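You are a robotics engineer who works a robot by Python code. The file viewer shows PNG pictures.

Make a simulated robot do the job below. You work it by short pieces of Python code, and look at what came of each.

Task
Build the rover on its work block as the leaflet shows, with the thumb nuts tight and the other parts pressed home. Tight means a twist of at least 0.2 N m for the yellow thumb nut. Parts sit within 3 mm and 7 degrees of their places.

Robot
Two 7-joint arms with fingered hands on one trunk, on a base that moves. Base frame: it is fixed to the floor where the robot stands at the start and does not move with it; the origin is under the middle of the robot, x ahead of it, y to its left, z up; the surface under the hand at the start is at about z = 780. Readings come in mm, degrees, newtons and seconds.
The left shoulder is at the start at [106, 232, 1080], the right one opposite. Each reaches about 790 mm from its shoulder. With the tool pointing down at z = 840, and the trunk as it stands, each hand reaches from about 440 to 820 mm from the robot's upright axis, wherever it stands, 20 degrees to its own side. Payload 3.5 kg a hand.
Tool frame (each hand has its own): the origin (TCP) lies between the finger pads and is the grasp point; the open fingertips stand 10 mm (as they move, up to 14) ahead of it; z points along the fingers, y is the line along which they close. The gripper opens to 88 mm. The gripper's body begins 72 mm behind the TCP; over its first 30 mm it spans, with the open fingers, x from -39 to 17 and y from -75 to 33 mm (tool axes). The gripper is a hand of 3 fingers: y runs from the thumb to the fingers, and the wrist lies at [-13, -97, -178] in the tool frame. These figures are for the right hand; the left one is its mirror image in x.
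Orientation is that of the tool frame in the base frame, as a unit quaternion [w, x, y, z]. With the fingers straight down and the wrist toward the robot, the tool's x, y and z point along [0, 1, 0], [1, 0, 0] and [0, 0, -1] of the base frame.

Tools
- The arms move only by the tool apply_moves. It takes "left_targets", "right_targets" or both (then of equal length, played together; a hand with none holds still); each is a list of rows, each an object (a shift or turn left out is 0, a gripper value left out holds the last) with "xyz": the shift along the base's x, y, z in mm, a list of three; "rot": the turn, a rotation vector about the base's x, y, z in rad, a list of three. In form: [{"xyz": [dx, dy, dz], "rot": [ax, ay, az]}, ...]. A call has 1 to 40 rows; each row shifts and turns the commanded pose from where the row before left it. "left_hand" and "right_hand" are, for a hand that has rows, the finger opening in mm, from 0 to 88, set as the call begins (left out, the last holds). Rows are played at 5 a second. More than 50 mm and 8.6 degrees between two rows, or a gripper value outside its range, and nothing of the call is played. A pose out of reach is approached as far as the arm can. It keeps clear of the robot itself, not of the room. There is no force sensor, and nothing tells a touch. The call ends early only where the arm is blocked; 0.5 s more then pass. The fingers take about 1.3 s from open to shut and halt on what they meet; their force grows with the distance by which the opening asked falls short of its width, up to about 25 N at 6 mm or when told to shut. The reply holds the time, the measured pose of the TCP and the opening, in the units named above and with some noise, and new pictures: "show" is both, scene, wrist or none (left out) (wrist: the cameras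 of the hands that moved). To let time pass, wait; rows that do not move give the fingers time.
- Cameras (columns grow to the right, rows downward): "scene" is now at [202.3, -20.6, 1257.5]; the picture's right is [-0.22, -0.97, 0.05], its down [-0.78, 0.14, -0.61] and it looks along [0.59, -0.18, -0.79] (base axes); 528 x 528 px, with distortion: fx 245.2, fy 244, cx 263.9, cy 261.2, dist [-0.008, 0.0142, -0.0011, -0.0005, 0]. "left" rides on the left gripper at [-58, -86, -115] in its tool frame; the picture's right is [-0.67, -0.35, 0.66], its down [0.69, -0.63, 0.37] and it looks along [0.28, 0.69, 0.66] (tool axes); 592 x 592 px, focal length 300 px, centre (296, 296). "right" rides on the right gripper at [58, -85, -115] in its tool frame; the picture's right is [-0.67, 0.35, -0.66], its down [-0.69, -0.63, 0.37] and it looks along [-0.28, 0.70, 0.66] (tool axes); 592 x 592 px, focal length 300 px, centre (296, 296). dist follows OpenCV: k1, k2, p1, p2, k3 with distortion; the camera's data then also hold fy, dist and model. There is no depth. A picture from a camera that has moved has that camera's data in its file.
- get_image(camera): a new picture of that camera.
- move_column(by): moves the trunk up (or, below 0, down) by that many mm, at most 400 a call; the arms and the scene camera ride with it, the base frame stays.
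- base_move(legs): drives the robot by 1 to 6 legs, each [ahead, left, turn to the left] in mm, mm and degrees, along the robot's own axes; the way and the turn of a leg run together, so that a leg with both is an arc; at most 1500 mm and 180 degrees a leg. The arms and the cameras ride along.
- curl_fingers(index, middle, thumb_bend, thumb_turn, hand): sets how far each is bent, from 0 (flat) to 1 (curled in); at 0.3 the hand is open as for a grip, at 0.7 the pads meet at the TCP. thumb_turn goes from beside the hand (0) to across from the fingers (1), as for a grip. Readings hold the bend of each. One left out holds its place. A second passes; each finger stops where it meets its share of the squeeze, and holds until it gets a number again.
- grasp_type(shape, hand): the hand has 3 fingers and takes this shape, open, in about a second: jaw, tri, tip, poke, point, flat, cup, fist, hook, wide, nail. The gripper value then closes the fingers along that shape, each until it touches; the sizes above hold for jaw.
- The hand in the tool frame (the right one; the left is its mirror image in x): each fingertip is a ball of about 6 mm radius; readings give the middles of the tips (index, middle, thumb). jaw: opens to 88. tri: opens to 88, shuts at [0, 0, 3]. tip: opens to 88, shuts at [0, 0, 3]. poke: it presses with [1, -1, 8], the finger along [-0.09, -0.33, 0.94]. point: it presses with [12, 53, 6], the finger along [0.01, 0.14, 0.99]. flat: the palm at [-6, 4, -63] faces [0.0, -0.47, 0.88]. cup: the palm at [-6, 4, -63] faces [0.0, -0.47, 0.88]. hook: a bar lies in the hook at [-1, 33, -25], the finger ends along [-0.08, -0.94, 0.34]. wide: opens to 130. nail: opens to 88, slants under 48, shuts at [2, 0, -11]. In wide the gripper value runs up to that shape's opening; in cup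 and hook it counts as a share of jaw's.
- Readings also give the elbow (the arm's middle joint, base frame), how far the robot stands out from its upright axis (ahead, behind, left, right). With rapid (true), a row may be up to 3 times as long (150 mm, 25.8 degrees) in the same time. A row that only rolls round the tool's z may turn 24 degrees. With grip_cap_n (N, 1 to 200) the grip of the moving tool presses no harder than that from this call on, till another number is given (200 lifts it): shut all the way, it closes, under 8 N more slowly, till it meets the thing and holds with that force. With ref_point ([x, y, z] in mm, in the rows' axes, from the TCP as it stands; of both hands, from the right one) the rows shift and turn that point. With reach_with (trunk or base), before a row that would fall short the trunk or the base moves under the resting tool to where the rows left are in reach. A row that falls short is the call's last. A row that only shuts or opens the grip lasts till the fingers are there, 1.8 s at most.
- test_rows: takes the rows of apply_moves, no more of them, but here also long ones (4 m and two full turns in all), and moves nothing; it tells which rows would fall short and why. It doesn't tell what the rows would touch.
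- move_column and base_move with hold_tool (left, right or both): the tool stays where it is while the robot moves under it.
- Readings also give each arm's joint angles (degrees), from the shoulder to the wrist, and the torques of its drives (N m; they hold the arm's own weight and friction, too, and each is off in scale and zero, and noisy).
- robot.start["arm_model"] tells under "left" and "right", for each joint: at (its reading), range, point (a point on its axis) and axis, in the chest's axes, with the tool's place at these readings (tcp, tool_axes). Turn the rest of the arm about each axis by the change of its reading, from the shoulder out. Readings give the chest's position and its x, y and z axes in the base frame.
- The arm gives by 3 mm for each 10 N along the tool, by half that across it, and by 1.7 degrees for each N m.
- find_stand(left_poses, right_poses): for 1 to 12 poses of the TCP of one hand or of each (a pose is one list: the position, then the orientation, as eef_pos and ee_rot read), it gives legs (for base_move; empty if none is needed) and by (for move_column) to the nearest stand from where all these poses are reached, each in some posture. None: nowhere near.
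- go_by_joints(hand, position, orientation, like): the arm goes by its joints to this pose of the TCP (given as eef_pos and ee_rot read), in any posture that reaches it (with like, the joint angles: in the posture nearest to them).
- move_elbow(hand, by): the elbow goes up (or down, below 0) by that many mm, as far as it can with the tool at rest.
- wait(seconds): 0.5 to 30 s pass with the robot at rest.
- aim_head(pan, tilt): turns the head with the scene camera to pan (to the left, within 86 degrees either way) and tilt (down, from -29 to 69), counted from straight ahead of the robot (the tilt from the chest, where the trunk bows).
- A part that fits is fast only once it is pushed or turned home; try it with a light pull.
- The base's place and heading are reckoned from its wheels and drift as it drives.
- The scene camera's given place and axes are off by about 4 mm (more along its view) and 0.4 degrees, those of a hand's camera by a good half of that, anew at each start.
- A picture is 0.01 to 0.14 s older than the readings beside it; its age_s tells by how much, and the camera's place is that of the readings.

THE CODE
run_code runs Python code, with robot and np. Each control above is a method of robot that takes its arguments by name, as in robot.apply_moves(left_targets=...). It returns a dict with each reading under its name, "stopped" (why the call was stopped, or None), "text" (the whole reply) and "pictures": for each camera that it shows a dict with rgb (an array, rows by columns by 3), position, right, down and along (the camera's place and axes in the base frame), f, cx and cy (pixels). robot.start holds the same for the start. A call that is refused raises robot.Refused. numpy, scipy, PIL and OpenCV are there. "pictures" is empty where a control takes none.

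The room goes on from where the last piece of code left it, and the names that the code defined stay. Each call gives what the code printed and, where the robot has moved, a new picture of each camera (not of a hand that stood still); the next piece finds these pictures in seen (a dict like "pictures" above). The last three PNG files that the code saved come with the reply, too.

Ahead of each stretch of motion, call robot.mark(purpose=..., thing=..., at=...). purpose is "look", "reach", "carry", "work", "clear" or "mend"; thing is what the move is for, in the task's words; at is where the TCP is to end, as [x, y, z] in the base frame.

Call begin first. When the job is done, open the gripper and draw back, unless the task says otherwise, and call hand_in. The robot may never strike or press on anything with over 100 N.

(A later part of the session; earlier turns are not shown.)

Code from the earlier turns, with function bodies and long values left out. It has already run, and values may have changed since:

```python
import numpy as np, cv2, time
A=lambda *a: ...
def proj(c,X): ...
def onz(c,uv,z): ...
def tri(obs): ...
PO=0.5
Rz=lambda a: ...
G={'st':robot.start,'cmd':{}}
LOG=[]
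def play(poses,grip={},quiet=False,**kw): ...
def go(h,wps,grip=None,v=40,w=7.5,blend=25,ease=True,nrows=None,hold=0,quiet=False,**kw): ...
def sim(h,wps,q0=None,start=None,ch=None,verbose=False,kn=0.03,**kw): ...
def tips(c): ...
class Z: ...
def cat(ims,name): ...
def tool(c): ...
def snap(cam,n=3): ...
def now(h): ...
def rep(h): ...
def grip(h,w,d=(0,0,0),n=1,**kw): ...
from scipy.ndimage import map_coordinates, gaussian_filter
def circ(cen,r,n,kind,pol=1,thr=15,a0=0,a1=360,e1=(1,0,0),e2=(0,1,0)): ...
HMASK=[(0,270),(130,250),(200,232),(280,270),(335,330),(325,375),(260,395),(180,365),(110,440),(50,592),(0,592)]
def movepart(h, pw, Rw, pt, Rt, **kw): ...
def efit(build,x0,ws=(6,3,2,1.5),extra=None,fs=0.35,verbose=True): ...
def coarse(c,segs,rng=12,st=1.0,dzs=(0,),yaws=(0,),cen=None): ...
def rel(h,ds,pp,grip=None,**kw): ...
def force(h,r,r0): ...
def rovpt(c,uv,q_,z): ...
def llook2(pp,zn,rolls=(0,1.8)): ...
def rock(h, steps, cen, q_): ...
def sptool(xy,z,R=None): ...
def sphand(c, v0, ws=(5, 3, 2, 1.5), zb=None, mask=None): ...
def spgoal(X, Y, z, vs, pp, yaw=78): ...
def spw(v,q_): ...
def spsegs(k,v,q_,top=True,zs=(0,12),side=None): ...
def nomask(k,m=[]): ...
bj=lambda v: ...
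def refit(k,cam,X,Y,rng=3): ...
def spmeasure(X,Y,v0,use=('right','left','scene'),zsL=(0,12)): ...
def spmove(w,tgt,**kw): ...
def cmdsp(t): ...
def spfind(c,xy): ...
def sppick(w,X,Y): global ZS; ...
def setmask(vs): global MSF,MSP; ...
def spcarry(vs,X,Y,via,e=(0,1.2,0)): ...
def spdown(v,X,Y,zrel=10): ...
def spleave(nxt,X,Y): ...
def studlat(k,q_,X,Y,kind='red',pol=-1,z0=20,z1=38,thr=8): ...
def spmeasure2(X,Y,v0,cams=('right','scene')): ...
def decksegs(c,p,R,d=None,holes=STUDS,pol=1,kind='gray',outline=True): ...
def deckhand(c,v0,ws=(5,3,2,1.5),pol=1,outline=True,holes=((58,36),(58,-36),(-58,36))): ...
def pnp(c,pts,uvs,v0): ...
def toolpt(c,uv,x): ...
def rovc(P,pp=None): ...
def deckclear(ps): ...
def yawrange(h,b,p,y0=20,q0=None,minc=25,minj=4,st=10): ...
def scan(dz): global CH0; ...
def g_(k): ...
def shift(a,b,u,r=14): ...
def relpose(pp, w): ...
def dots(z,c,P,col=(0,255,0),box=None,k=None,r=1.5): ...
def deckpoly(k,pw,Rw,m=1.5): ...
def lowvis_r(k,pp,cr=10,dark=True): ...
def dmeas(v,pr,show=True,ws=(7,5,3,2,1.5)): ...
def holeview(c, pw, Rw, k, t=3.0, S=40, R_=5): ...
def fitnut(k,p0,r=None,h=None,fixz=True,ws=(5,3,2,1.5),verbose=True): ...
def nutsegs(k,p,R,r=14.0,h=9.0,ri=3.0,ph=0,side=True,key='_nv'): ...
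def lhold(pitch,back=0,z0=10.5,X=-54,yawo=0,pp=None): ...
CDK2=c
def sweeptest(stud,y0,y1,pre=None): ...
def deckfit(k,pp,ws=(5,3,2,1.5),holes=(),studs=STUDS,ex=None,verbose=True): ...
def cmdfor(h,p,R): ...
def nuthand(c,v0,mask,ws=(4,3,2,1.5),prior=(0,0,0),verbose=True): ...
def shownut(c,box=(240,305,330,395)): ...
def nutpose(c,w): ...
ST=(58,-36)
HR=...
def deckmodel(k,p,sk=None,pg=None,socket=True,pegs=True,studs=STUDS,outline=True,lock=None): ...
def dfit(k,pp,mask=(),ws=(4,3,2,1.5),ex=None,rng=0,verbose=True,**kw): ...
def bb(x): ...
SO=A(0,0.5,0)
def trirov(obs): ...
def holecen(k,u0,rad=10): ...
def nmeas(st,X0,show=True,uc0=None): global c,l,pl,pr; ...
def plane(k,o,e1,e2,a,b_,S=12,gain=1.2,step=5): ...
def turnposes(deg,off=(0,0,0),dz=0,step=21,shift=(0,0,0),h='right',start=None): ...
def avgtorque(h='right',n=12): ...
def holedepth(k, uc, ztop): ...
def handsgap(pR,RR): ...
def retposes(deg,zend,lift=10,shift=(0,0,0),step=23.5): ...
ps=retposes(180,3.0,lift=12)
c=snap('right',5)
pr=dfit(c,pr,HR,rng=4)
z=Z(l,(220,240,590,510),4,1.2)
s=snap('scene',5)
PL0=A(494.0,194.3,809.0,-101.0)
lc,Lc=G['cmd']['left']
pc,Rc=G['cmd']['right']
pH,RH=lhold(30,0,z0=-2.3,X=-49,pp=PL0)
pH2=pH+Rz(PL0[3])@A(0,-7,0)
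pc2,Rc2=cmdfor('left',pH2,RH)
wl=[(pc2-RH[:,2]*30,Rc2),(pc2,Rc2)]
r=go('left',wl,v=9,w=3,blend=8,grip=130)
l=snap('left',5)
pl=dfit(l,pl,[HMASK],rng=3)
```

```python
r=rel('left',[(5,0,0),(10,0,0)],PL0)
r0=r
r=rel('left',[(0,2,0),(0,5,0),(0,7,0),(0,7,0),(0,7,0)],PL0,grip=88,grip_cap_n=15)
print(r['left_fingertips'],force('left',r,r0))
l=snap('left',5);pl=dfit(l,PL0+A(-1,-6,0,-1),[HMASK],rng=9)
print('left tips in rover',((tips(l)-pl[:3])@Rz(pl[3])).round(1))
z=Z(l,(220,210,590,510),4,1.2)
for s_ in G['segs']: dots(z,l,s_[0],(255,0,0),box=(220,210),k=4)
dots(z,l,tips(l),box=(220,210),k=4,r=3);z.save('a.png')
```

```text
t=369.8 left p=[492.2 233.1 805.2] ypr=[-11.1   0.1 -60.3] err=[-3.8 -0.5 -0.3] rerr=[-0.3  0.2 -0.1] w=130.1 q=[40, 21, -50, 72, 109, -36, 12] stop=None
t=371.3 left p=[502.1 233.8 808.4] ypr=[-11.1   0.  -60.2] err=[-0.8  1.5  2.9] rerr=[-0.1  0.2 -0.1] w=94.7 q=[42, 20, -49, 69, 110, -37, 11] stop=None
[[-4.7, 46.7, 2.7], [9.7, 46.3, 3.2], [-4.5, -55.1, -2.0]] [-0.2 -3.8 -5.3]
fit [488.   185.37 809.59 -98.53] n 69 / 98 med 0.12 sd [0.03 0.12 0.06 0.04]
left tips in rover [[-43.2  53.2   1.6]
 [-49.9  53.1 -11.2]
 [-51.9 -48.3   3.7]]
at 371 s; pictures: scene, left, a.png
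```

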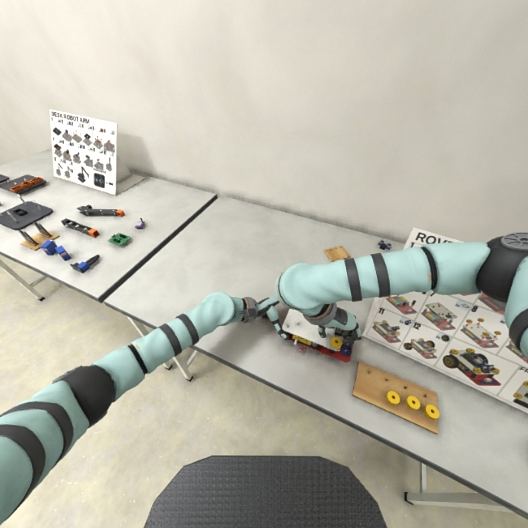

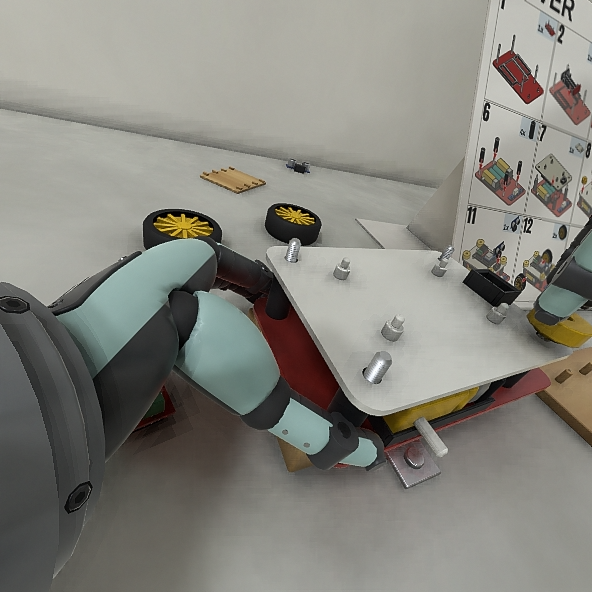

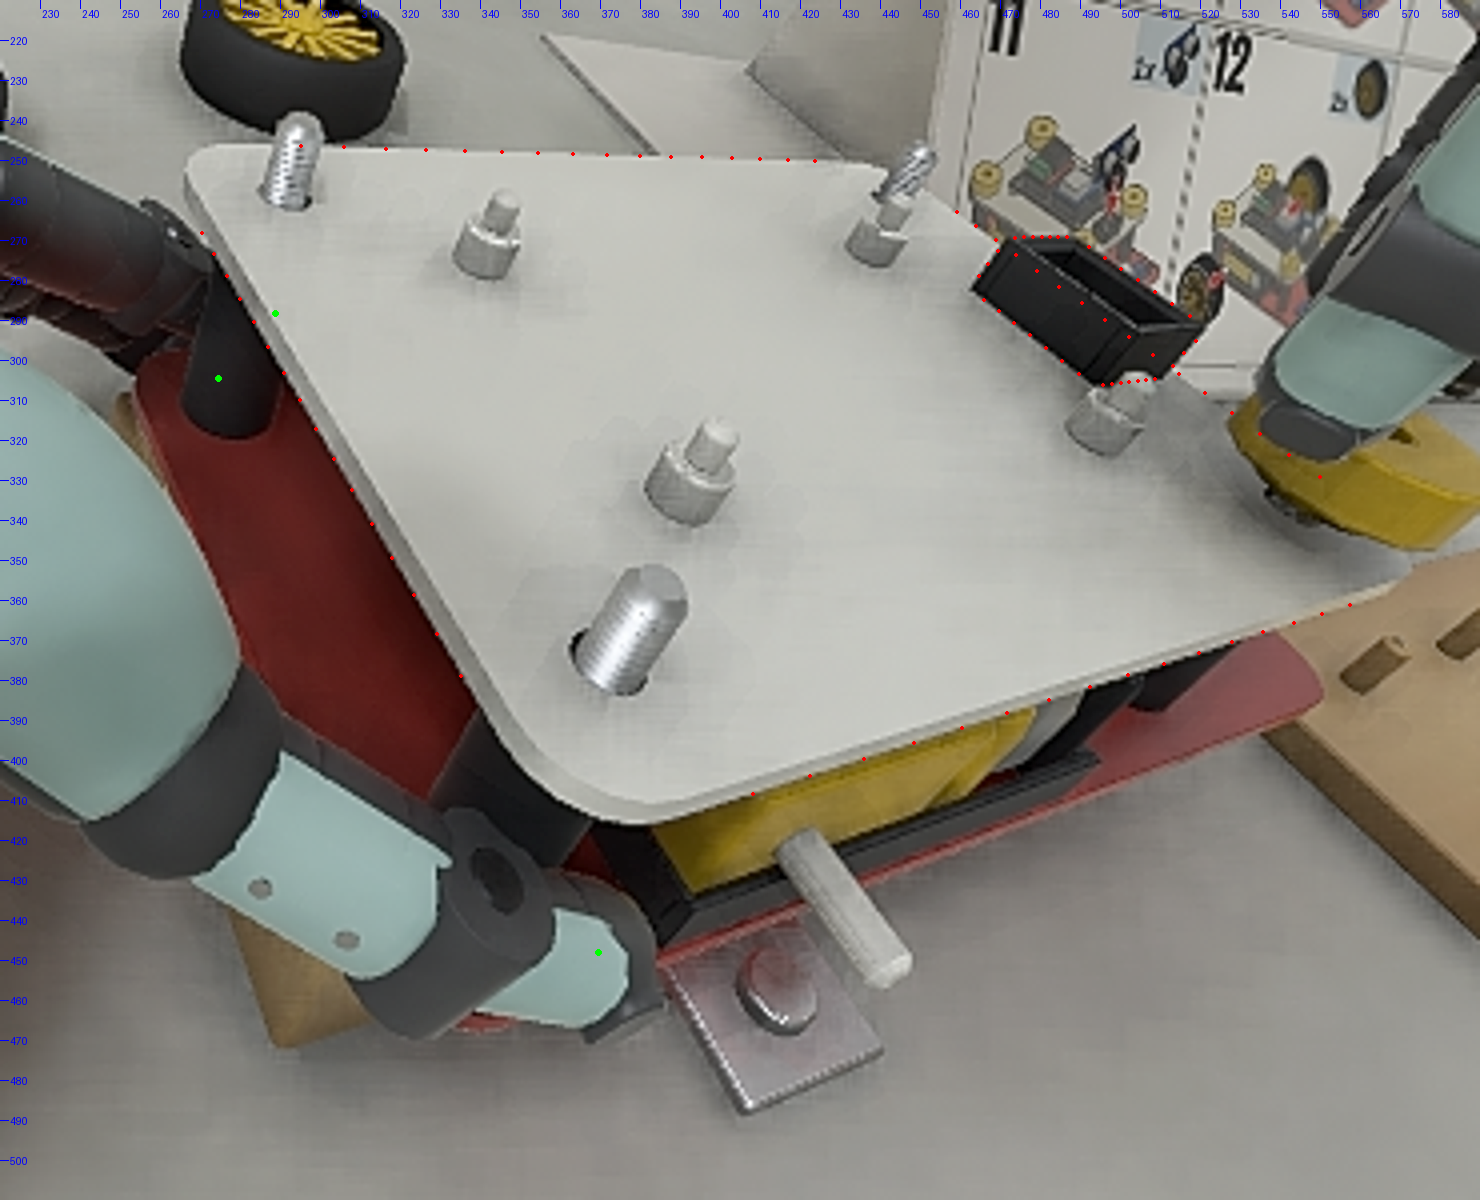

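```python
r=rel('left',[(0,-2,0),(0,-4.5,0),(0.5,-4.5,-0.3)],PL0,grip=112)
l=snap('left',5);pl=dfit(l,pl,[HMASK],rng=3)
print('left tips in rover',((tips(l)-pl[:3])@Rz(pl[3])).round(1))
```

```text
t=372.4 left p=[495.7 233.8 805.3] ypr=[-11.    0.3 -60.1] err=[-2.7  1.2  0.1] rerr=[-0.1 -0.1  0. ] w=117.2 q=[41, 20, -50, 71, 109, -36, 11] stop=None
fit [487.01 184.59 808.97 -97.49] n 67 / 98 med 0.1 sd [0.04 0.13 0.06 0.04]
left tips in rover [[-49.3  64.    4.3]
 [-54.7  64.8 -10.6]
 [-60.1 -63.    1.5]]
at 372 s; pictures: scene, left
```

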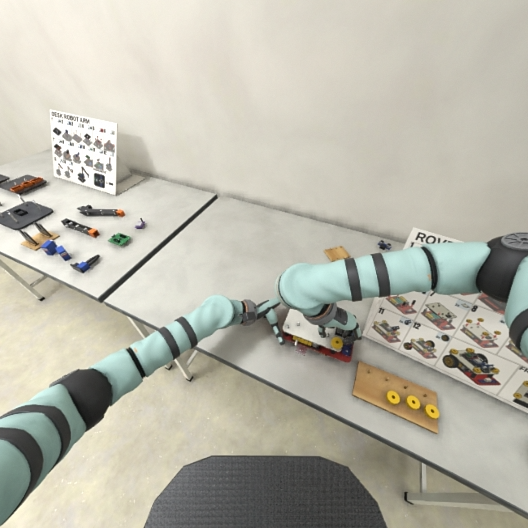

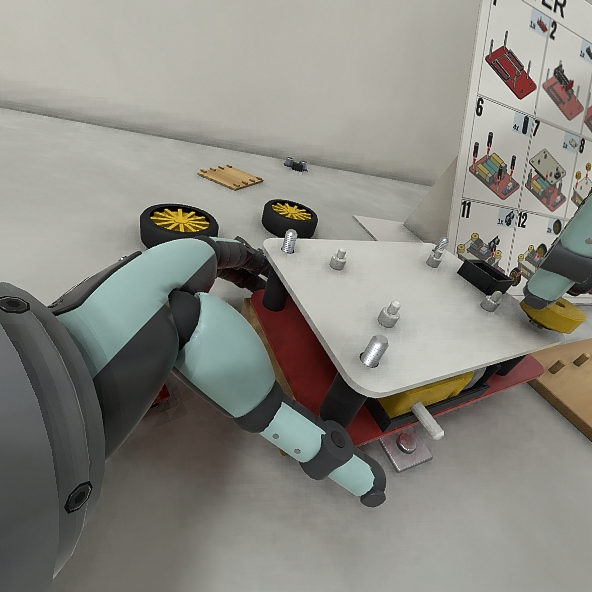

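```python
r0=rel('left',[(3,0,-1.2)],PL0)
r=grip('left',88,n=1)
print(force('left',r,r0))
l=snap('left',5);pl=dfit(l,pl,[HMASK],rng=3)
print('left tips in rover',((tips(l)-pl[:3])@Rz(pl[3])).round(1))
```

```text
t=373.1 left p=[494.  229.8 805.2] ypr=[-11.1   0.2 -60.2] err=[-3.8  0.1  1.2] rerr=[-0.2 -0.  -0. ] w=111.4 q=[41, 20, -50, 71, 109, -36, 12] stop=None
t=374.2 left p=[493.4 230.3 804.9] ypr=[-11.1   0.2 -60.2] err=[-4.4  0.6  0.9] rerr=[-0.2  0.  -0.1] w=103.3 q=[41, 20, -50, 71, 109, -36, 11] stop=None
tips [[-5.2, 54.6, -1.0], [9.1, 51.1, -1.1], [-2.0, -53.9, -1.9]]
[ 2.4 -1.8 -0.7]
fit [487.26 182.33 809.43 -98.67] n 68 / 98 med 0.09 sd [0.04 0.18 0.06 0.05]
left tips in rover [[-44.2  53.3   0.7]
 [-51.6  50.1 -11.7]
 [-51.3 -55.   -2. ]]
at 374 s; pictures: scene, left
```

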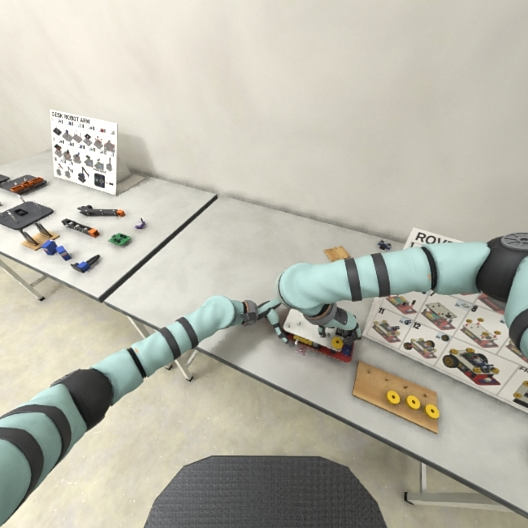

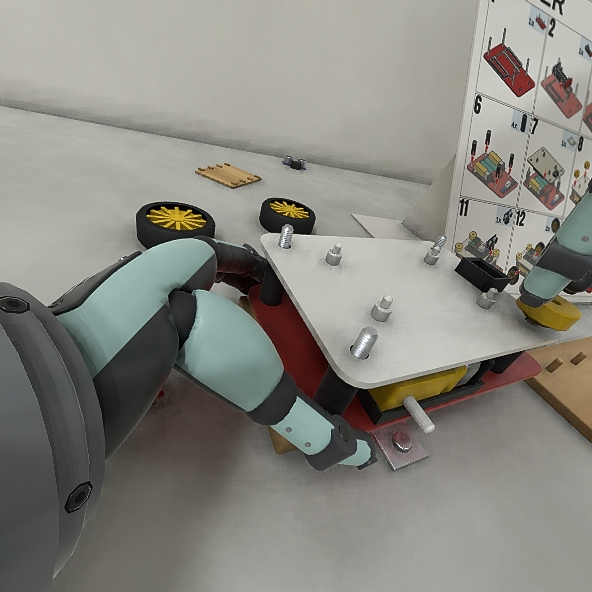

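```python
robot.mark(purpose='mend',thing='rover',at=[float(x) for x in now('left')[0]+A(4,12,0)])
tg=PL0.copy();tg[2]=pl[2]
r=movepart('left',pl[:3],Rz(pl[3]),tg[:3],Rz(tg[3]),v=4,nrows=4)
print(r['left_fingertips'])
l=snap('left',5);pl=dfit(l,tg,[HMASK],rng=6)
print('left tips in rover',((tips(l)-pl[:3])@Rz(pl[3])).round(1))
c=snap('right',5);pr=dfit(c,pl+A(-3.5,-1.8,3,0.7),HR,rng=5)
```

```text
t=375.9 left p=[504.5 238.7 807.1] ypr=[-13.4   0.1 -60.4] err=[-2.  -2.6  3.1] rerr=[-0.3  0.2 -0. ] w=96.9 q=[42, 18, -47, 66, 115, -42, 7] stop=None
[[-4.9, 49.5, 0.3], [8.8, 50.4, 1.8], [-1.5, -51.8, -0.6]]
fit [ 496.88  187.86  809.8  -100.7 ] n 64 / 98 med 0.08 sd [0.04 0.21 0.07 0.05]
left tips in rover [[-46.4  47.3   1.5]
 [-51.8  48.5 -11.1]
 [-53.6 -53.7  -1.2]]
fit [ 492.39  183.96  811.81 -100.08] n 59 / 98 med 0.11 sd [0.04 0.08 0.09 0.05]
at 376 s; pictures: scene, left
```

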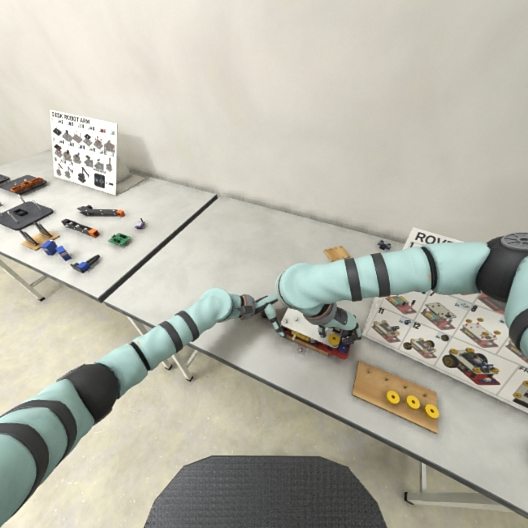

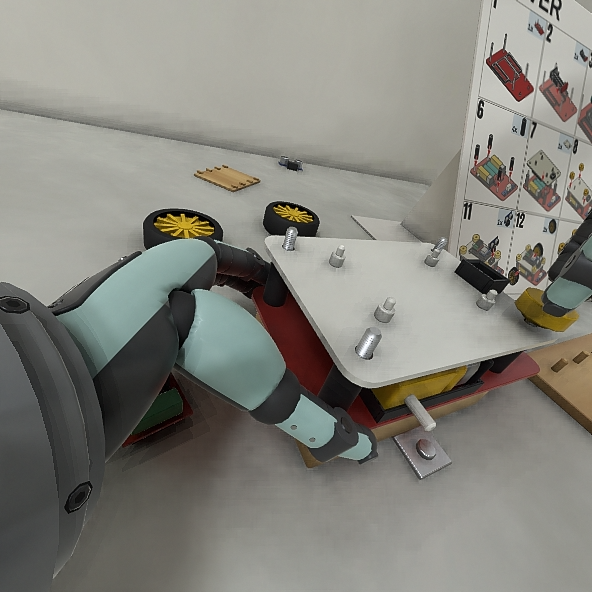

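```python
print('left force',force('left',r,r0),r['left_joint torques'],r0['left_joint torques'])
p,R=tool(c);Xn=rovc(A(*ST,47.8)+SO,pr);print('nut in tool',R.T@(Xn-p),proj(c,Xn))
print(Rz(-PL0[3])@(pl[:3]-PL0[:3]))
cat([Z(l,(220,220,420,480),4,1.3).im,Z(c,(200,280,360,440),6,1.3).im],'a.png')
```

```text
left force [ 0.9  3.2 -0.3] [12.35, 4.14, 3.21, 2.19, -0.19, 0.52, -0.03] [12.0, 2.02, 2.67, 3.4, -0.04, 0.34, 0.01]
nut in tool [ 0.4   3.59 12.86] [270.5  354.67]
[5.77 4.06 0.8 ]
at 376 s; pictures: a.png
```

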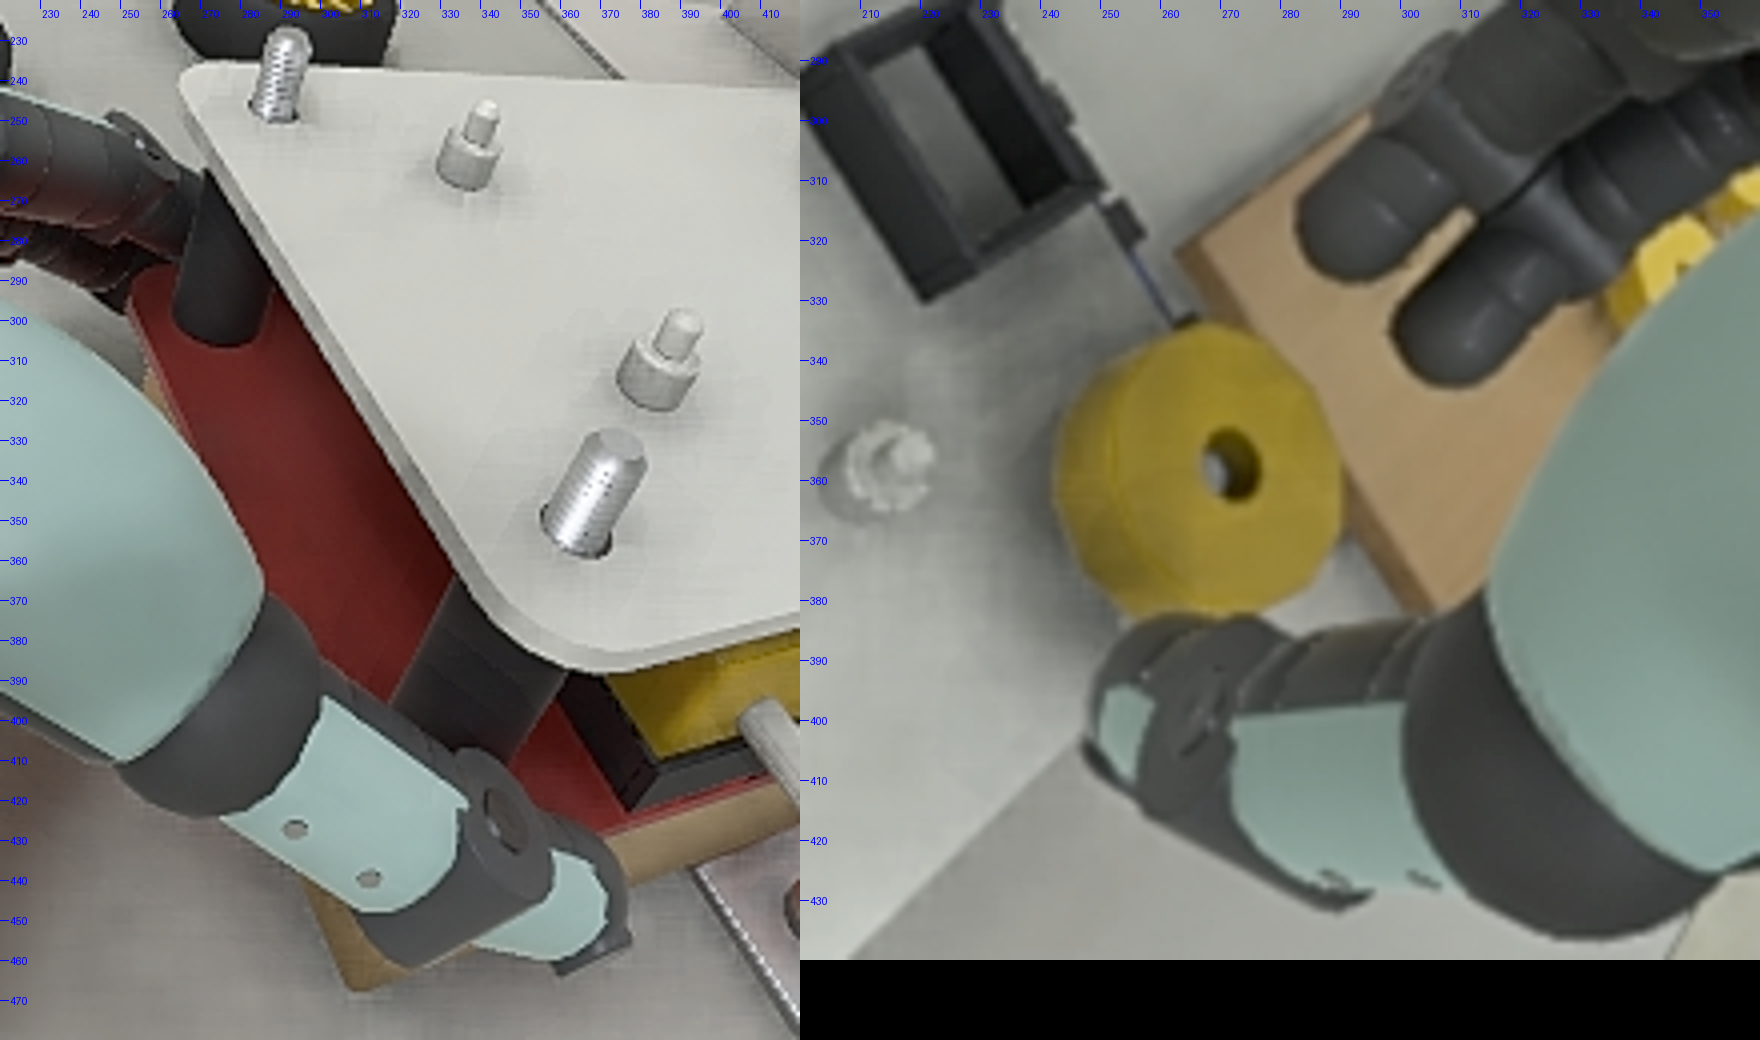

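```python
NC=A(-0.3,-0.5,-3.4)   # where the nut's top centre is to lie in the tool frame
def nutnow(c,pr,ztop,st):
    uc=holecen(c,proj(c,rovc(A(*st,ztop)+SO,pr)));P=onz(c,uc,pr[2]+ztop);p,R=tool(c);return P,R.T@(P-p),uc
P,o,uc=nutnow(c,pr,47.8,ST);print(o)
I,tn=holedepth(c,uc,P[2]);print(tn);I.save('a.png')
pc,Rc=G['cmd']['right'];d=tool(c)[1]@(o-NC)
robot.mark(purpose='work',thing='yellow thumb nut',at=[float(x) for x in tool(c)[0]+d])
r=play({'right':[(pc+d*A(0.8,0.8,0.25),Rc),(pc+d*A(1,1,0.7),Rc),(pc+d,Rc)]})
c=snap('right',5);pr=dfit(c,pr,HR,rng=3);P,o,uc=nutnow(c,pr,47.8,ST);print(o)
```

```text
[-1.45  3.18 12.87]
0.8457196187599957
t=376.8 right p=[446.8 134.2 856.5] ypr=[-82.1   0.1  -0.4] err=[-0.3 -1.3  0.9] rerr=[-0.4  0.3  0. ] w=35.3 q=[80, 38, -91, 104, 129, -137, -126] stop=None
fit [ 493.43  185.49  811.43 -100.09] n 58 / 98 med 0.14 sd [0.03 0.08 0.08 0.05]
Traceback (most recent call last):
  File "code293", line 9, in <module>
    c=snap('right',5);pr=dfit(c,pr,HR,rng=3);P,o,uc=nutnow(c,pr,47.8,ST);print(o)
                                                    ~~~~~~^^^^^^^^^^^^^^
  File "code293", line 3, in nutnow
    uc=holecen(c,proj(c,rovc(A(*st,ztop)+SO,pr)));P=onz(c,uc,pr[2]+ztop);p,R=tool(c);return P,R.T@(P-p),uc
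  File "code274", line 12, in holecen
    m=binary_dilation(best_[1]);lo=np.percentile(g[best_[1]],50)
                      ~~~~~^^^
TypeError: 'NoneType' object is not subscriptable
at 377 s; pictures: scene, right, a.png
```

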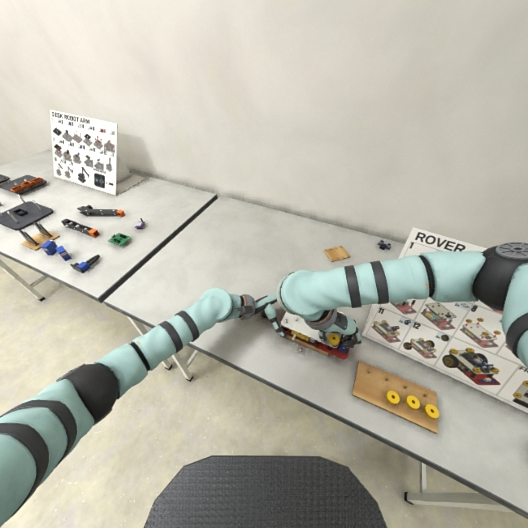

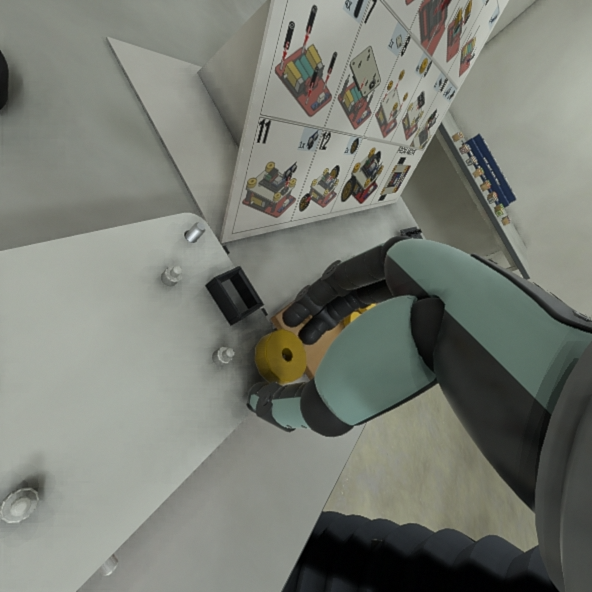

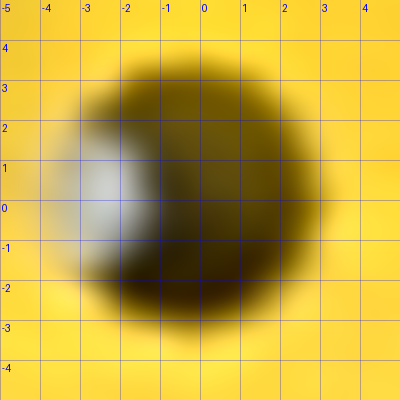

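```python
def holefit(k,P0,rng=3):
    k=nomask(k);S=lambda w:[circ((w[0],w[1],P0[2]),3.15,20,'yel',-1,8)]
    d,a,s_=coarse(k,S(P0),rng,0.5);w=efit(lambda w:[(k,S(w))],P0[:2]+d[:2],ws=(2,1.5),verbose=False)
    return A(w[0],w[1],P0[2])
def studdepth(k,P):
    d=P-k['position'];tn=np.linalg.norm(d[:2])/-d[2];e1=A(d[0],d[1],0);e1/=np.linalg.norm(e1);e2=np.cross((0,0,1),e1)
    t=np.arange(-3.6,3.2,0.05);Q=P+t[:,None,None]*e1+np.array([-.5,0,.5])[None,:,None]*e2;u=proj(k,Q)-PO
    B=map_coordinates(k['rgb'][...,2].astype(float),[u[...,1],u[...,0]],order=3).mean(1)
    i=B.argmax();lo=B[i:].min();j=i+np.argmax(B[i:]<(B[i]+lo)/2)
    return round((2.05-t[j])/tn,2),round(B[i]-lo)
def nutnow(c,pr,ztop,st):
    P=holefit(c,rovc(A(*st,ztop)+SO,pr));p,R=tool(c);return P,R.T@(P-p),studdepth(c,P)
P,o,dep=nutnow(c,pr,47.8,ST);print(o,dep)
CHI=G['cmd']['right']
r0=grip('right',12,n=1,grip_cap_n=8);print(r0['right_joint torques'])
c=snap('right',5);P,o,dep=nutnow(c,pr,47.8,ST);print(o,dep)
r=play({'right':turnposes(-188,dz=-0.8,step=23.6)});print(r['right_joint torques'],r['left_joint torques'])
c=snap('right',5);pr=dfit(c,pr,HR,rng=3);P,o,dep=nutnow(c,pr,47.4,ST);print(o,dep)
l=snap('left',5);pl=dfit(l,pl,[HMASK],rng=2)
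Z(c,(235,300,335,400),9,1.2).save('a.png')
```

```text
[-0.17 -0.78 -2.72] (np.float64(5.31), 43)
t=377.9 right p=[445.3 134.4 855.6] ypr=[-82.1  -0.   -0.2] err=[-1.8 -1.1 -0. ] rerr=[-0.3  0.2 -0. ] w=23.7 q=[80, 38, -91, 104, 129, -137, -126] stop=None
tips [[6.2, 15.2, 2.8], [-8.9, 13.8, 2.3], [0.3, -16.5, 2.4]]
[14.58, 3.38, 4.14, 0.93, 0.09, -0.58, 0.04]
[ 0.87  0.34 -3.62] (np.float64(3.57), 67)
t=380.0 right p=[447.1 134.3 854.5] ypr=[90.   0.1  0. ] err=[-0.  -1.2 -0.4] rerr=[0.4 0.1 0. ] w=20.6 q=[75, 70, -97, 116, 96, -27, -13] stop=None
[9.77, 3.53, 3.91, 2.18, 0.34, -0.03, 0.0] [11.91, 3.81, 2.8, 2.31, -0.37, 0.38, -0.14]
fit [ 492.63  184.65  811.88 -100.63] n 42 / 98 med 0.17 sd [0.1  0.09 0.15 0.09]
[ 1.04  0.95 -4.81] (np.float64(2.95), 85)
fit [ 495.47  188.81  808.54 -100.98] n 65 / 98 med 0.08 sd [0.04 0.2  0.07 0.05]
at 380 s; pictures: scene, right, a.png
```

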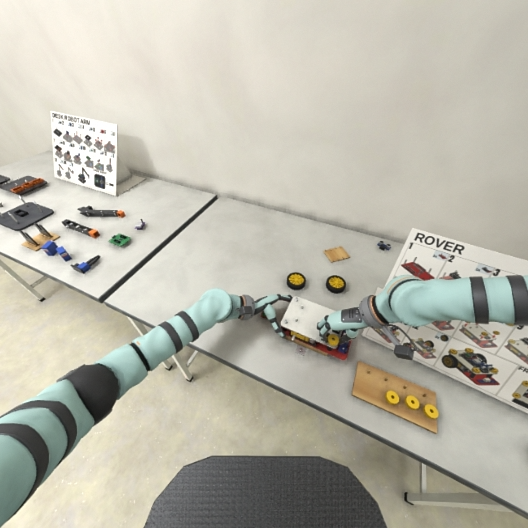

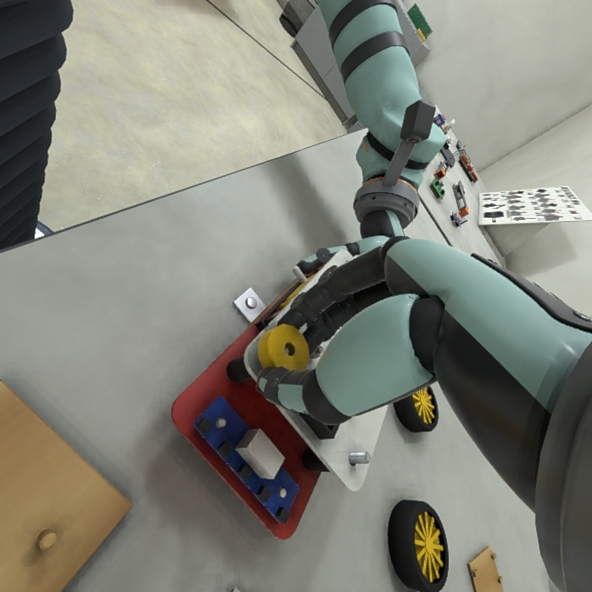

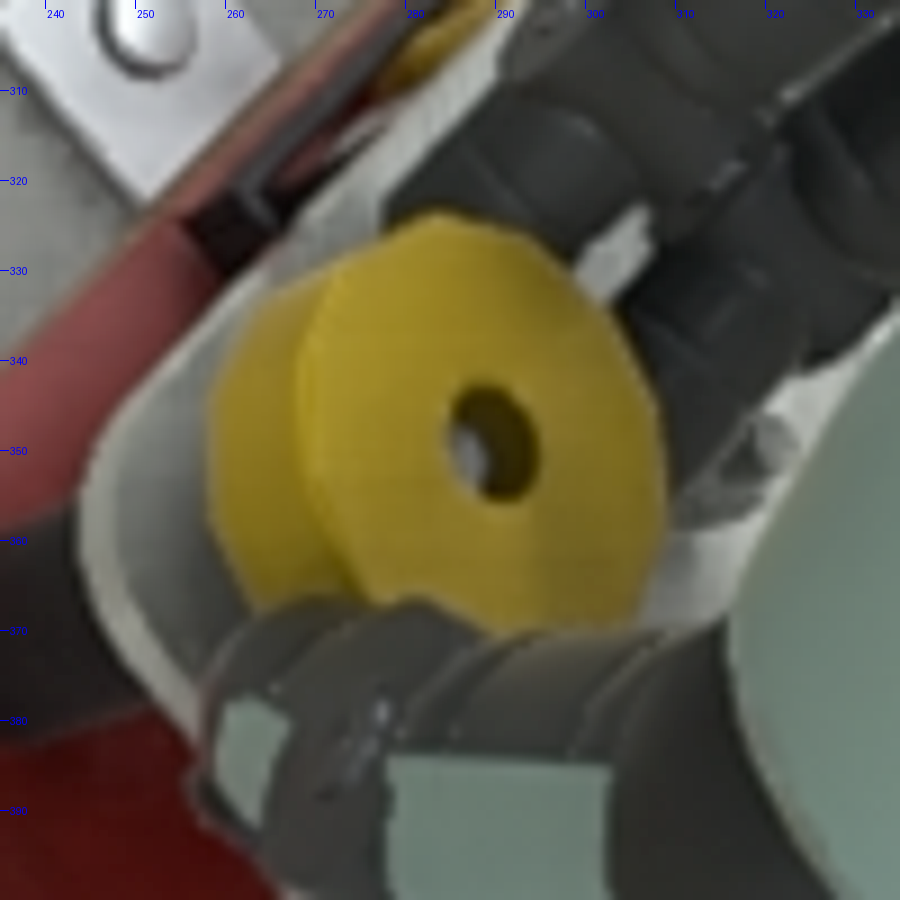

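```python
def back(target,deg,lift=12,op=35):
    pc,Rc=G['cmd']['right'];d=A(target)-pc
    return play({'right':retposes(deg,d[2],lift=lift,shift=d*A(1,1,0))},{'right':op})
def look(st,ztop,rng=3):
    global c,pr
    c=snap('right',4);pr=dfit(c,pr,HR,rng=rng,verbose=False,ex=lambda p:np.r_[(p[2]-811.8)*0.7]);P,o,dep=nutnow(c,pr,ztop,st)
    print('  pr',pr.round(1),'nut in tool',o.round(1),'depth',dep,'tq',G['st']['right_joint torques'][4:]);return o,dep[0]
def cycle(st,tgt,deg,ztop,cap=8,nc=None,tol=1.6,dz=-0.3,shift=(0,0,0)):
    global RREF
    back(tgt,deg);o,dep=look(st,ztop);nc=A(0,-0.3) if nc is None else nc
    if np.linalg.norm(o[:2]-nc)>tol:
        pc,Rc=G['cmd']['right'];d=Rc@A(*(o[:2]-nc),0);play({'right':[(pc+d,Rc)]});tgt=tgt+d;look(st,ztop)
    RREF=play({'right':[G['cmd']['right']]},{'right':12},grip_cap_n=cap,quiet=True)
    r=play({'right':turnposes(-deg,dz=dz,step=23.6,shift=shift)});o,dep=look(st,ztop-0.7)
    return tgt,dep
TG=CHI[0]+A(0,0,-0.5)
TG,dep=cycle(ST,TG,188,47.0)
Z(c,(235,300,335,400),9,1.2).save('a.png')
```

```text
t=383.1 right p=[445.8 134.6 855.2] ypr=[-81.7  -0.2  -0.2] err=[-1.3 -0.9  0. ] rerr=[-0.1  0.1  0.4] w=35.2 q=[79, 38, -90, 104, 129, -138, -125] stop=None
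  pr [ 491.8  185.1  811.  -100.3] nut in tool [-1.  -0.2 -2.9] depth (np.float64(3.06), 86) tq [-0.04, -0.15, 0.02]
t=386.6 right p=[445.6 133.  854.8] ypr=[90.  -0.1  0.2] err=[-1.5 -2.5 -0.1] rerr=[0.2 0.2 0.1] w=19.7 q=[75, 70, -96, 116, 96, -28, -13] stop=None
  pr [ 491.3  183.4  811.8 -100.5] nut in tool [ 0.5  1.6 -3.3] depth (np.float64(2.62), 78) tq [0.13, 0.47, 0.02]
at 387 s; pictures: scene, left, a.png
```

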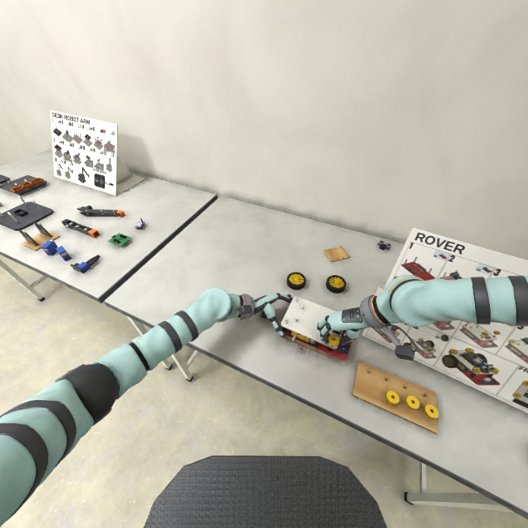

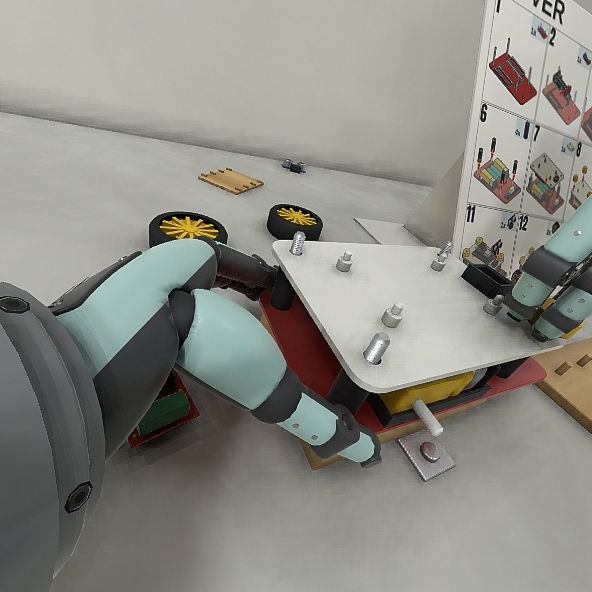

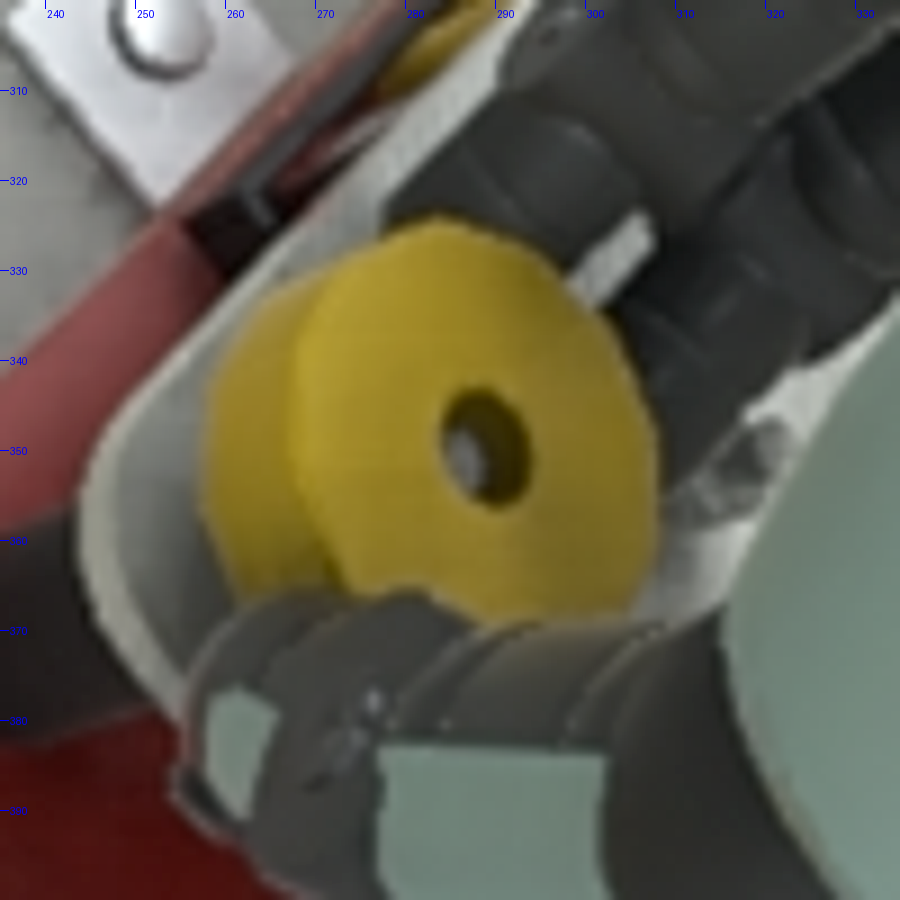

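```python
def lcheck(show=False):
    global l,pl
    l=snap('left',4);pl=dfit(l,pl,[HMASK],rng=4,verbose=False)
    print('  pl',pl.round(1),'off',(Rz(-PL0[3])@(pl[:3]-PL0[:3])).round(1),'left tips',((tips(l)-pl[:3])@Rz(pl[3])).round(1).tolist(),'err',(now('left')[0]-G['cmd']['left'][0]).round(1))
    if show:
        z=Z(l,(220,210,590,510),4,1.2)
        for s_ in G['segs']: dots(z,l,s_[0],(255,0,0),box=(220,210),k=4)
        z.save('b.png')
lcheck(True)
for r_ in LOG[-7:]: print(r_['t'],np.round(r_['left_eef_pos'],1),r_['left_gripper_width'],r_['left_fingertips'],r_['left_joint torques'])
```

```text
pl [ 495.7  187.4  808.3 -101. ] off [ 6.5  3.  -0.7] left tips [[-48.6, 49.6, 3.5], [-55.4, 49.1, -10.6], [-55.7, -54.4, 1.5]] err [-0.4  0.4  3. ]
375.9 [503.4 239.3 807.7] 96.9 [[-4.9, 49.5, 0.3], [8.8, 50.4, 1.8], [-1.5, -51.8, -0.6]] [12.35, 4.14, 3.21, 2.19, -0.19, 0.52, -0.03]
376.8 [503.5 239.4 807.7] 97.2 [[-4.9, 49.5, 0.3], [8.8, 50.4, 1.8], [-1.5, -51.8, -0.6]] [12.26, 3.55, 3.34, 2.76, -0.1, 0.5, -0.06]
377.9 [503.5 239.5 807.7] 97.2 [[-4.9, 49.5, 0.3], [8.8, 50.4, 1.8], [-1.5, -51.8, -0.6]] [12.07, 3.93, 3.11, 2.14, -0.22, 0.42, -0.05]
380.0 [503.8 240.  806.6] 95.9 [[-5.4, 49.5, 0.7], [9.2, 50.4, 1.1], [-1.5, -51.8, -0.6]] [11.91, 3.81, 2.8, 2.31, -0.37, 0.38, -0.14]
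383.1 [503.6 241.7 807.8] 82.5 [[-7.1, 49.0, 3.0], [9.2, 50.4, 1.1], [-2.9, -52.8, 1.4]] [10.83, 2.33, 1.66, 1.48, -0.41, -0.08, -0.3]
384.4 [503.7 242.3 807.3] 82.2 [[-5.9, 50.6, 2.4], [9.4, 49.6, 2.9], [-1.9, -52.4, 0.1]] [9.65, 1.8, 0.84, 2.0, -0.55, -0.71, -0.39]
386.6 [506.  241.5 808.7] 89.6 [[-6.4, 49.9, 2.1], [9.2, 49.1, 3.2], [-3.3, -54.3, 0.0]] [8.58, 1.96, 0.41, 1.84, -0.77, -0.45, -0.32]
at 387 s; pictures: b.png
```

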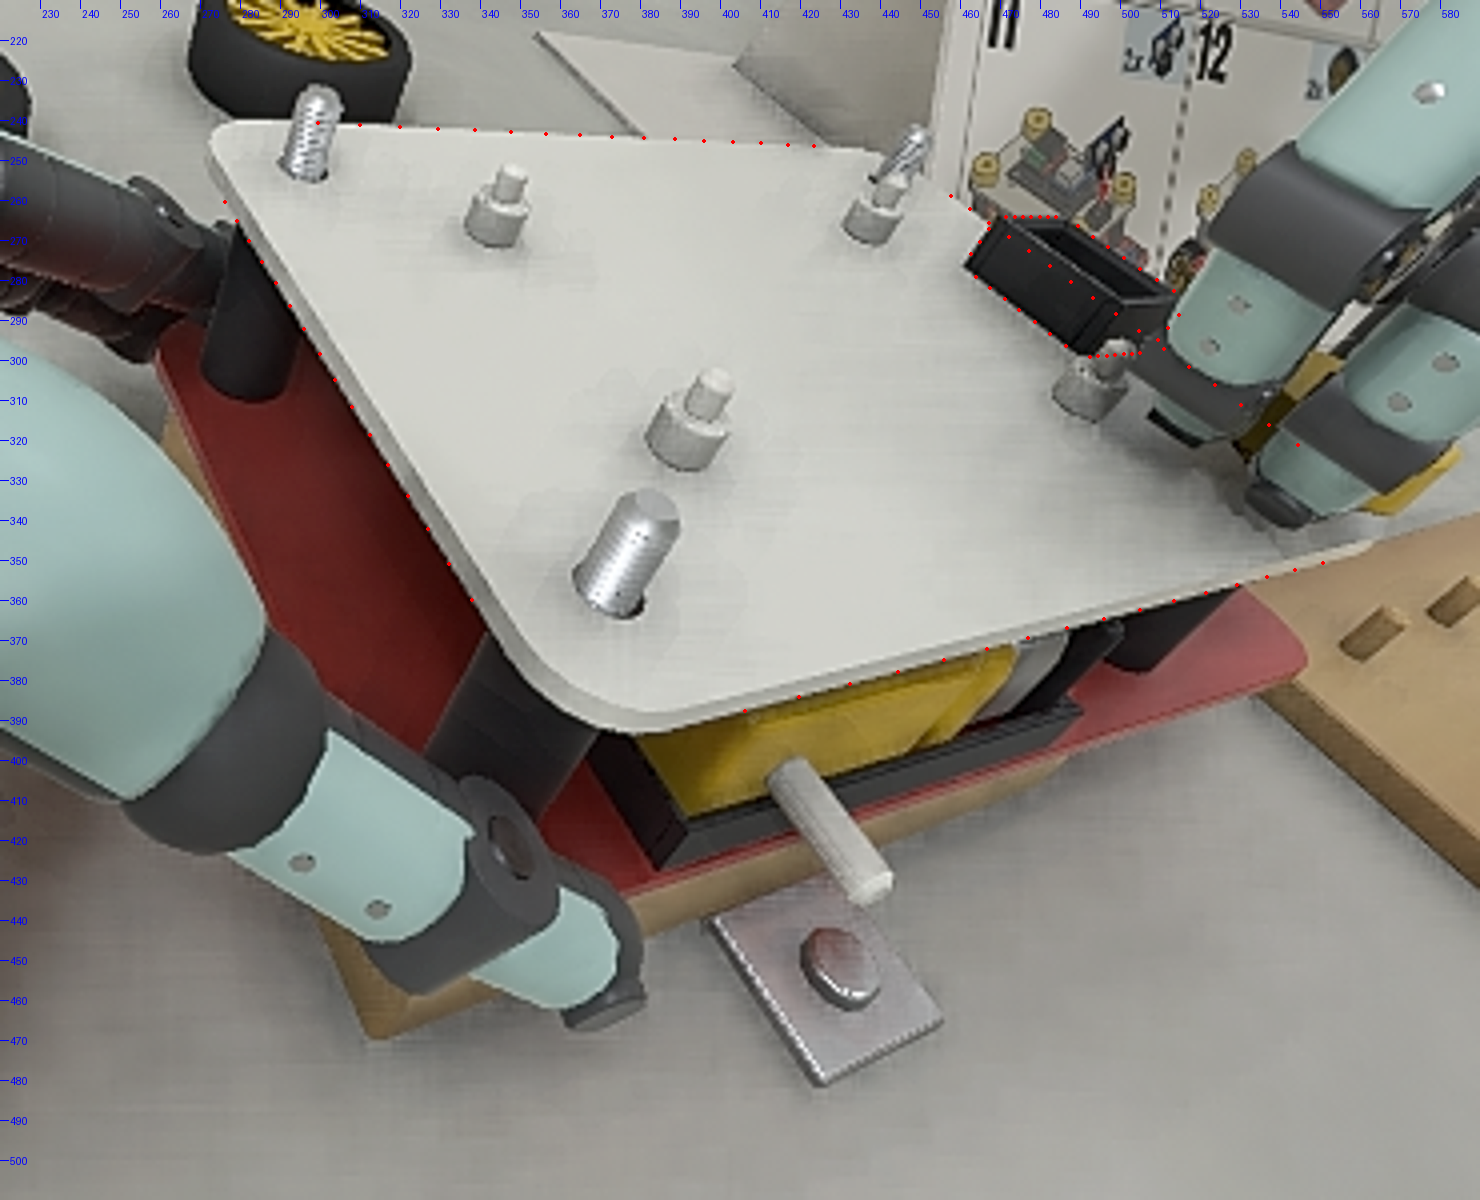

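```python
robot.mark(purpose='mend',thing='rover',at=[float(x) for x in now('left')[0]])
lc,Lc=G['cmd']['left'];pc,Rc=G['cmd']['right'];Q=Rz(PL0[3])
dl=Q@A(0.5,-2.5,-2.0);dr=Q@A(-5.5,-2.5,0.3)
r=play({'left':[(lc+dl*f,Lc) for f in (0,0.5,1,1)],'right':[(pc+dr*f,Rc) for f in (0,0.2,0.7,1)]},{'left':106})
TG=TG+dr*A(1,1,0)
lcheck()
r=grip('left',93,n=1,grip_cap_n=14)
lcheck();print(r['left_joint torques'])
```

```text
t=388.7 left p=[500.9 240.9 802.6] ypr=[-13.3   0.4 -60.1] err=[-3.1 -0.4  0.6] rerr=[-0.2 -0.2  0.1] w=109.4 q=[42, 18, -47, 66, 115, -42, 6] stop=None
t=388.7 right p=[443.6 139.9 854.8] ypr=[90.1 -0.1  0.1] err=[-2.  -1.5 -0.3] rerr=[0.2 0.2 0.2] w=19.9 q=[75, 69, -96, 117, 94, -28, -10] stop=None
  pl [ 493.8  191.7  808.9 -103. ] off [ 2.6  0.3 -0.1] left tips [[-52.6, 56.6, 1.5], [-55.1, 55.2, -12.6], [-53.2, -62.6, -3.3]] err [-3.1 -0.4  0.6]
t=389.8 left p=[501.5 240.6 803.6] ypr=[-13.3   0.4 -60.1] err=[-2.4 -0.8  1.6] rerr=[-0.1 -0.2  0.1] w=102.5 q=[42, 19, -47, 66, 115, -42, 6] stop=None
tips [[-5.6, 56.9, -2.8], [10.3, 52.1, 0.1], [-0.2, -50.9, -0.7]]
  pl [ 494.2  190.7  808.9 -102.8] off [ 3.5  0.9 -0.1] left tips [[-49.4, 52.9, 1.3], [-54.9, 48.2, -13.9], [-51.2, -54.9, -5.2]] err [-2.4 -0.8  1.6]
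[10.3, 1.46, 1.84, 3.4, 0.17, -0.27, 0.0]
at 390 s; pictures: scene, right, left
```

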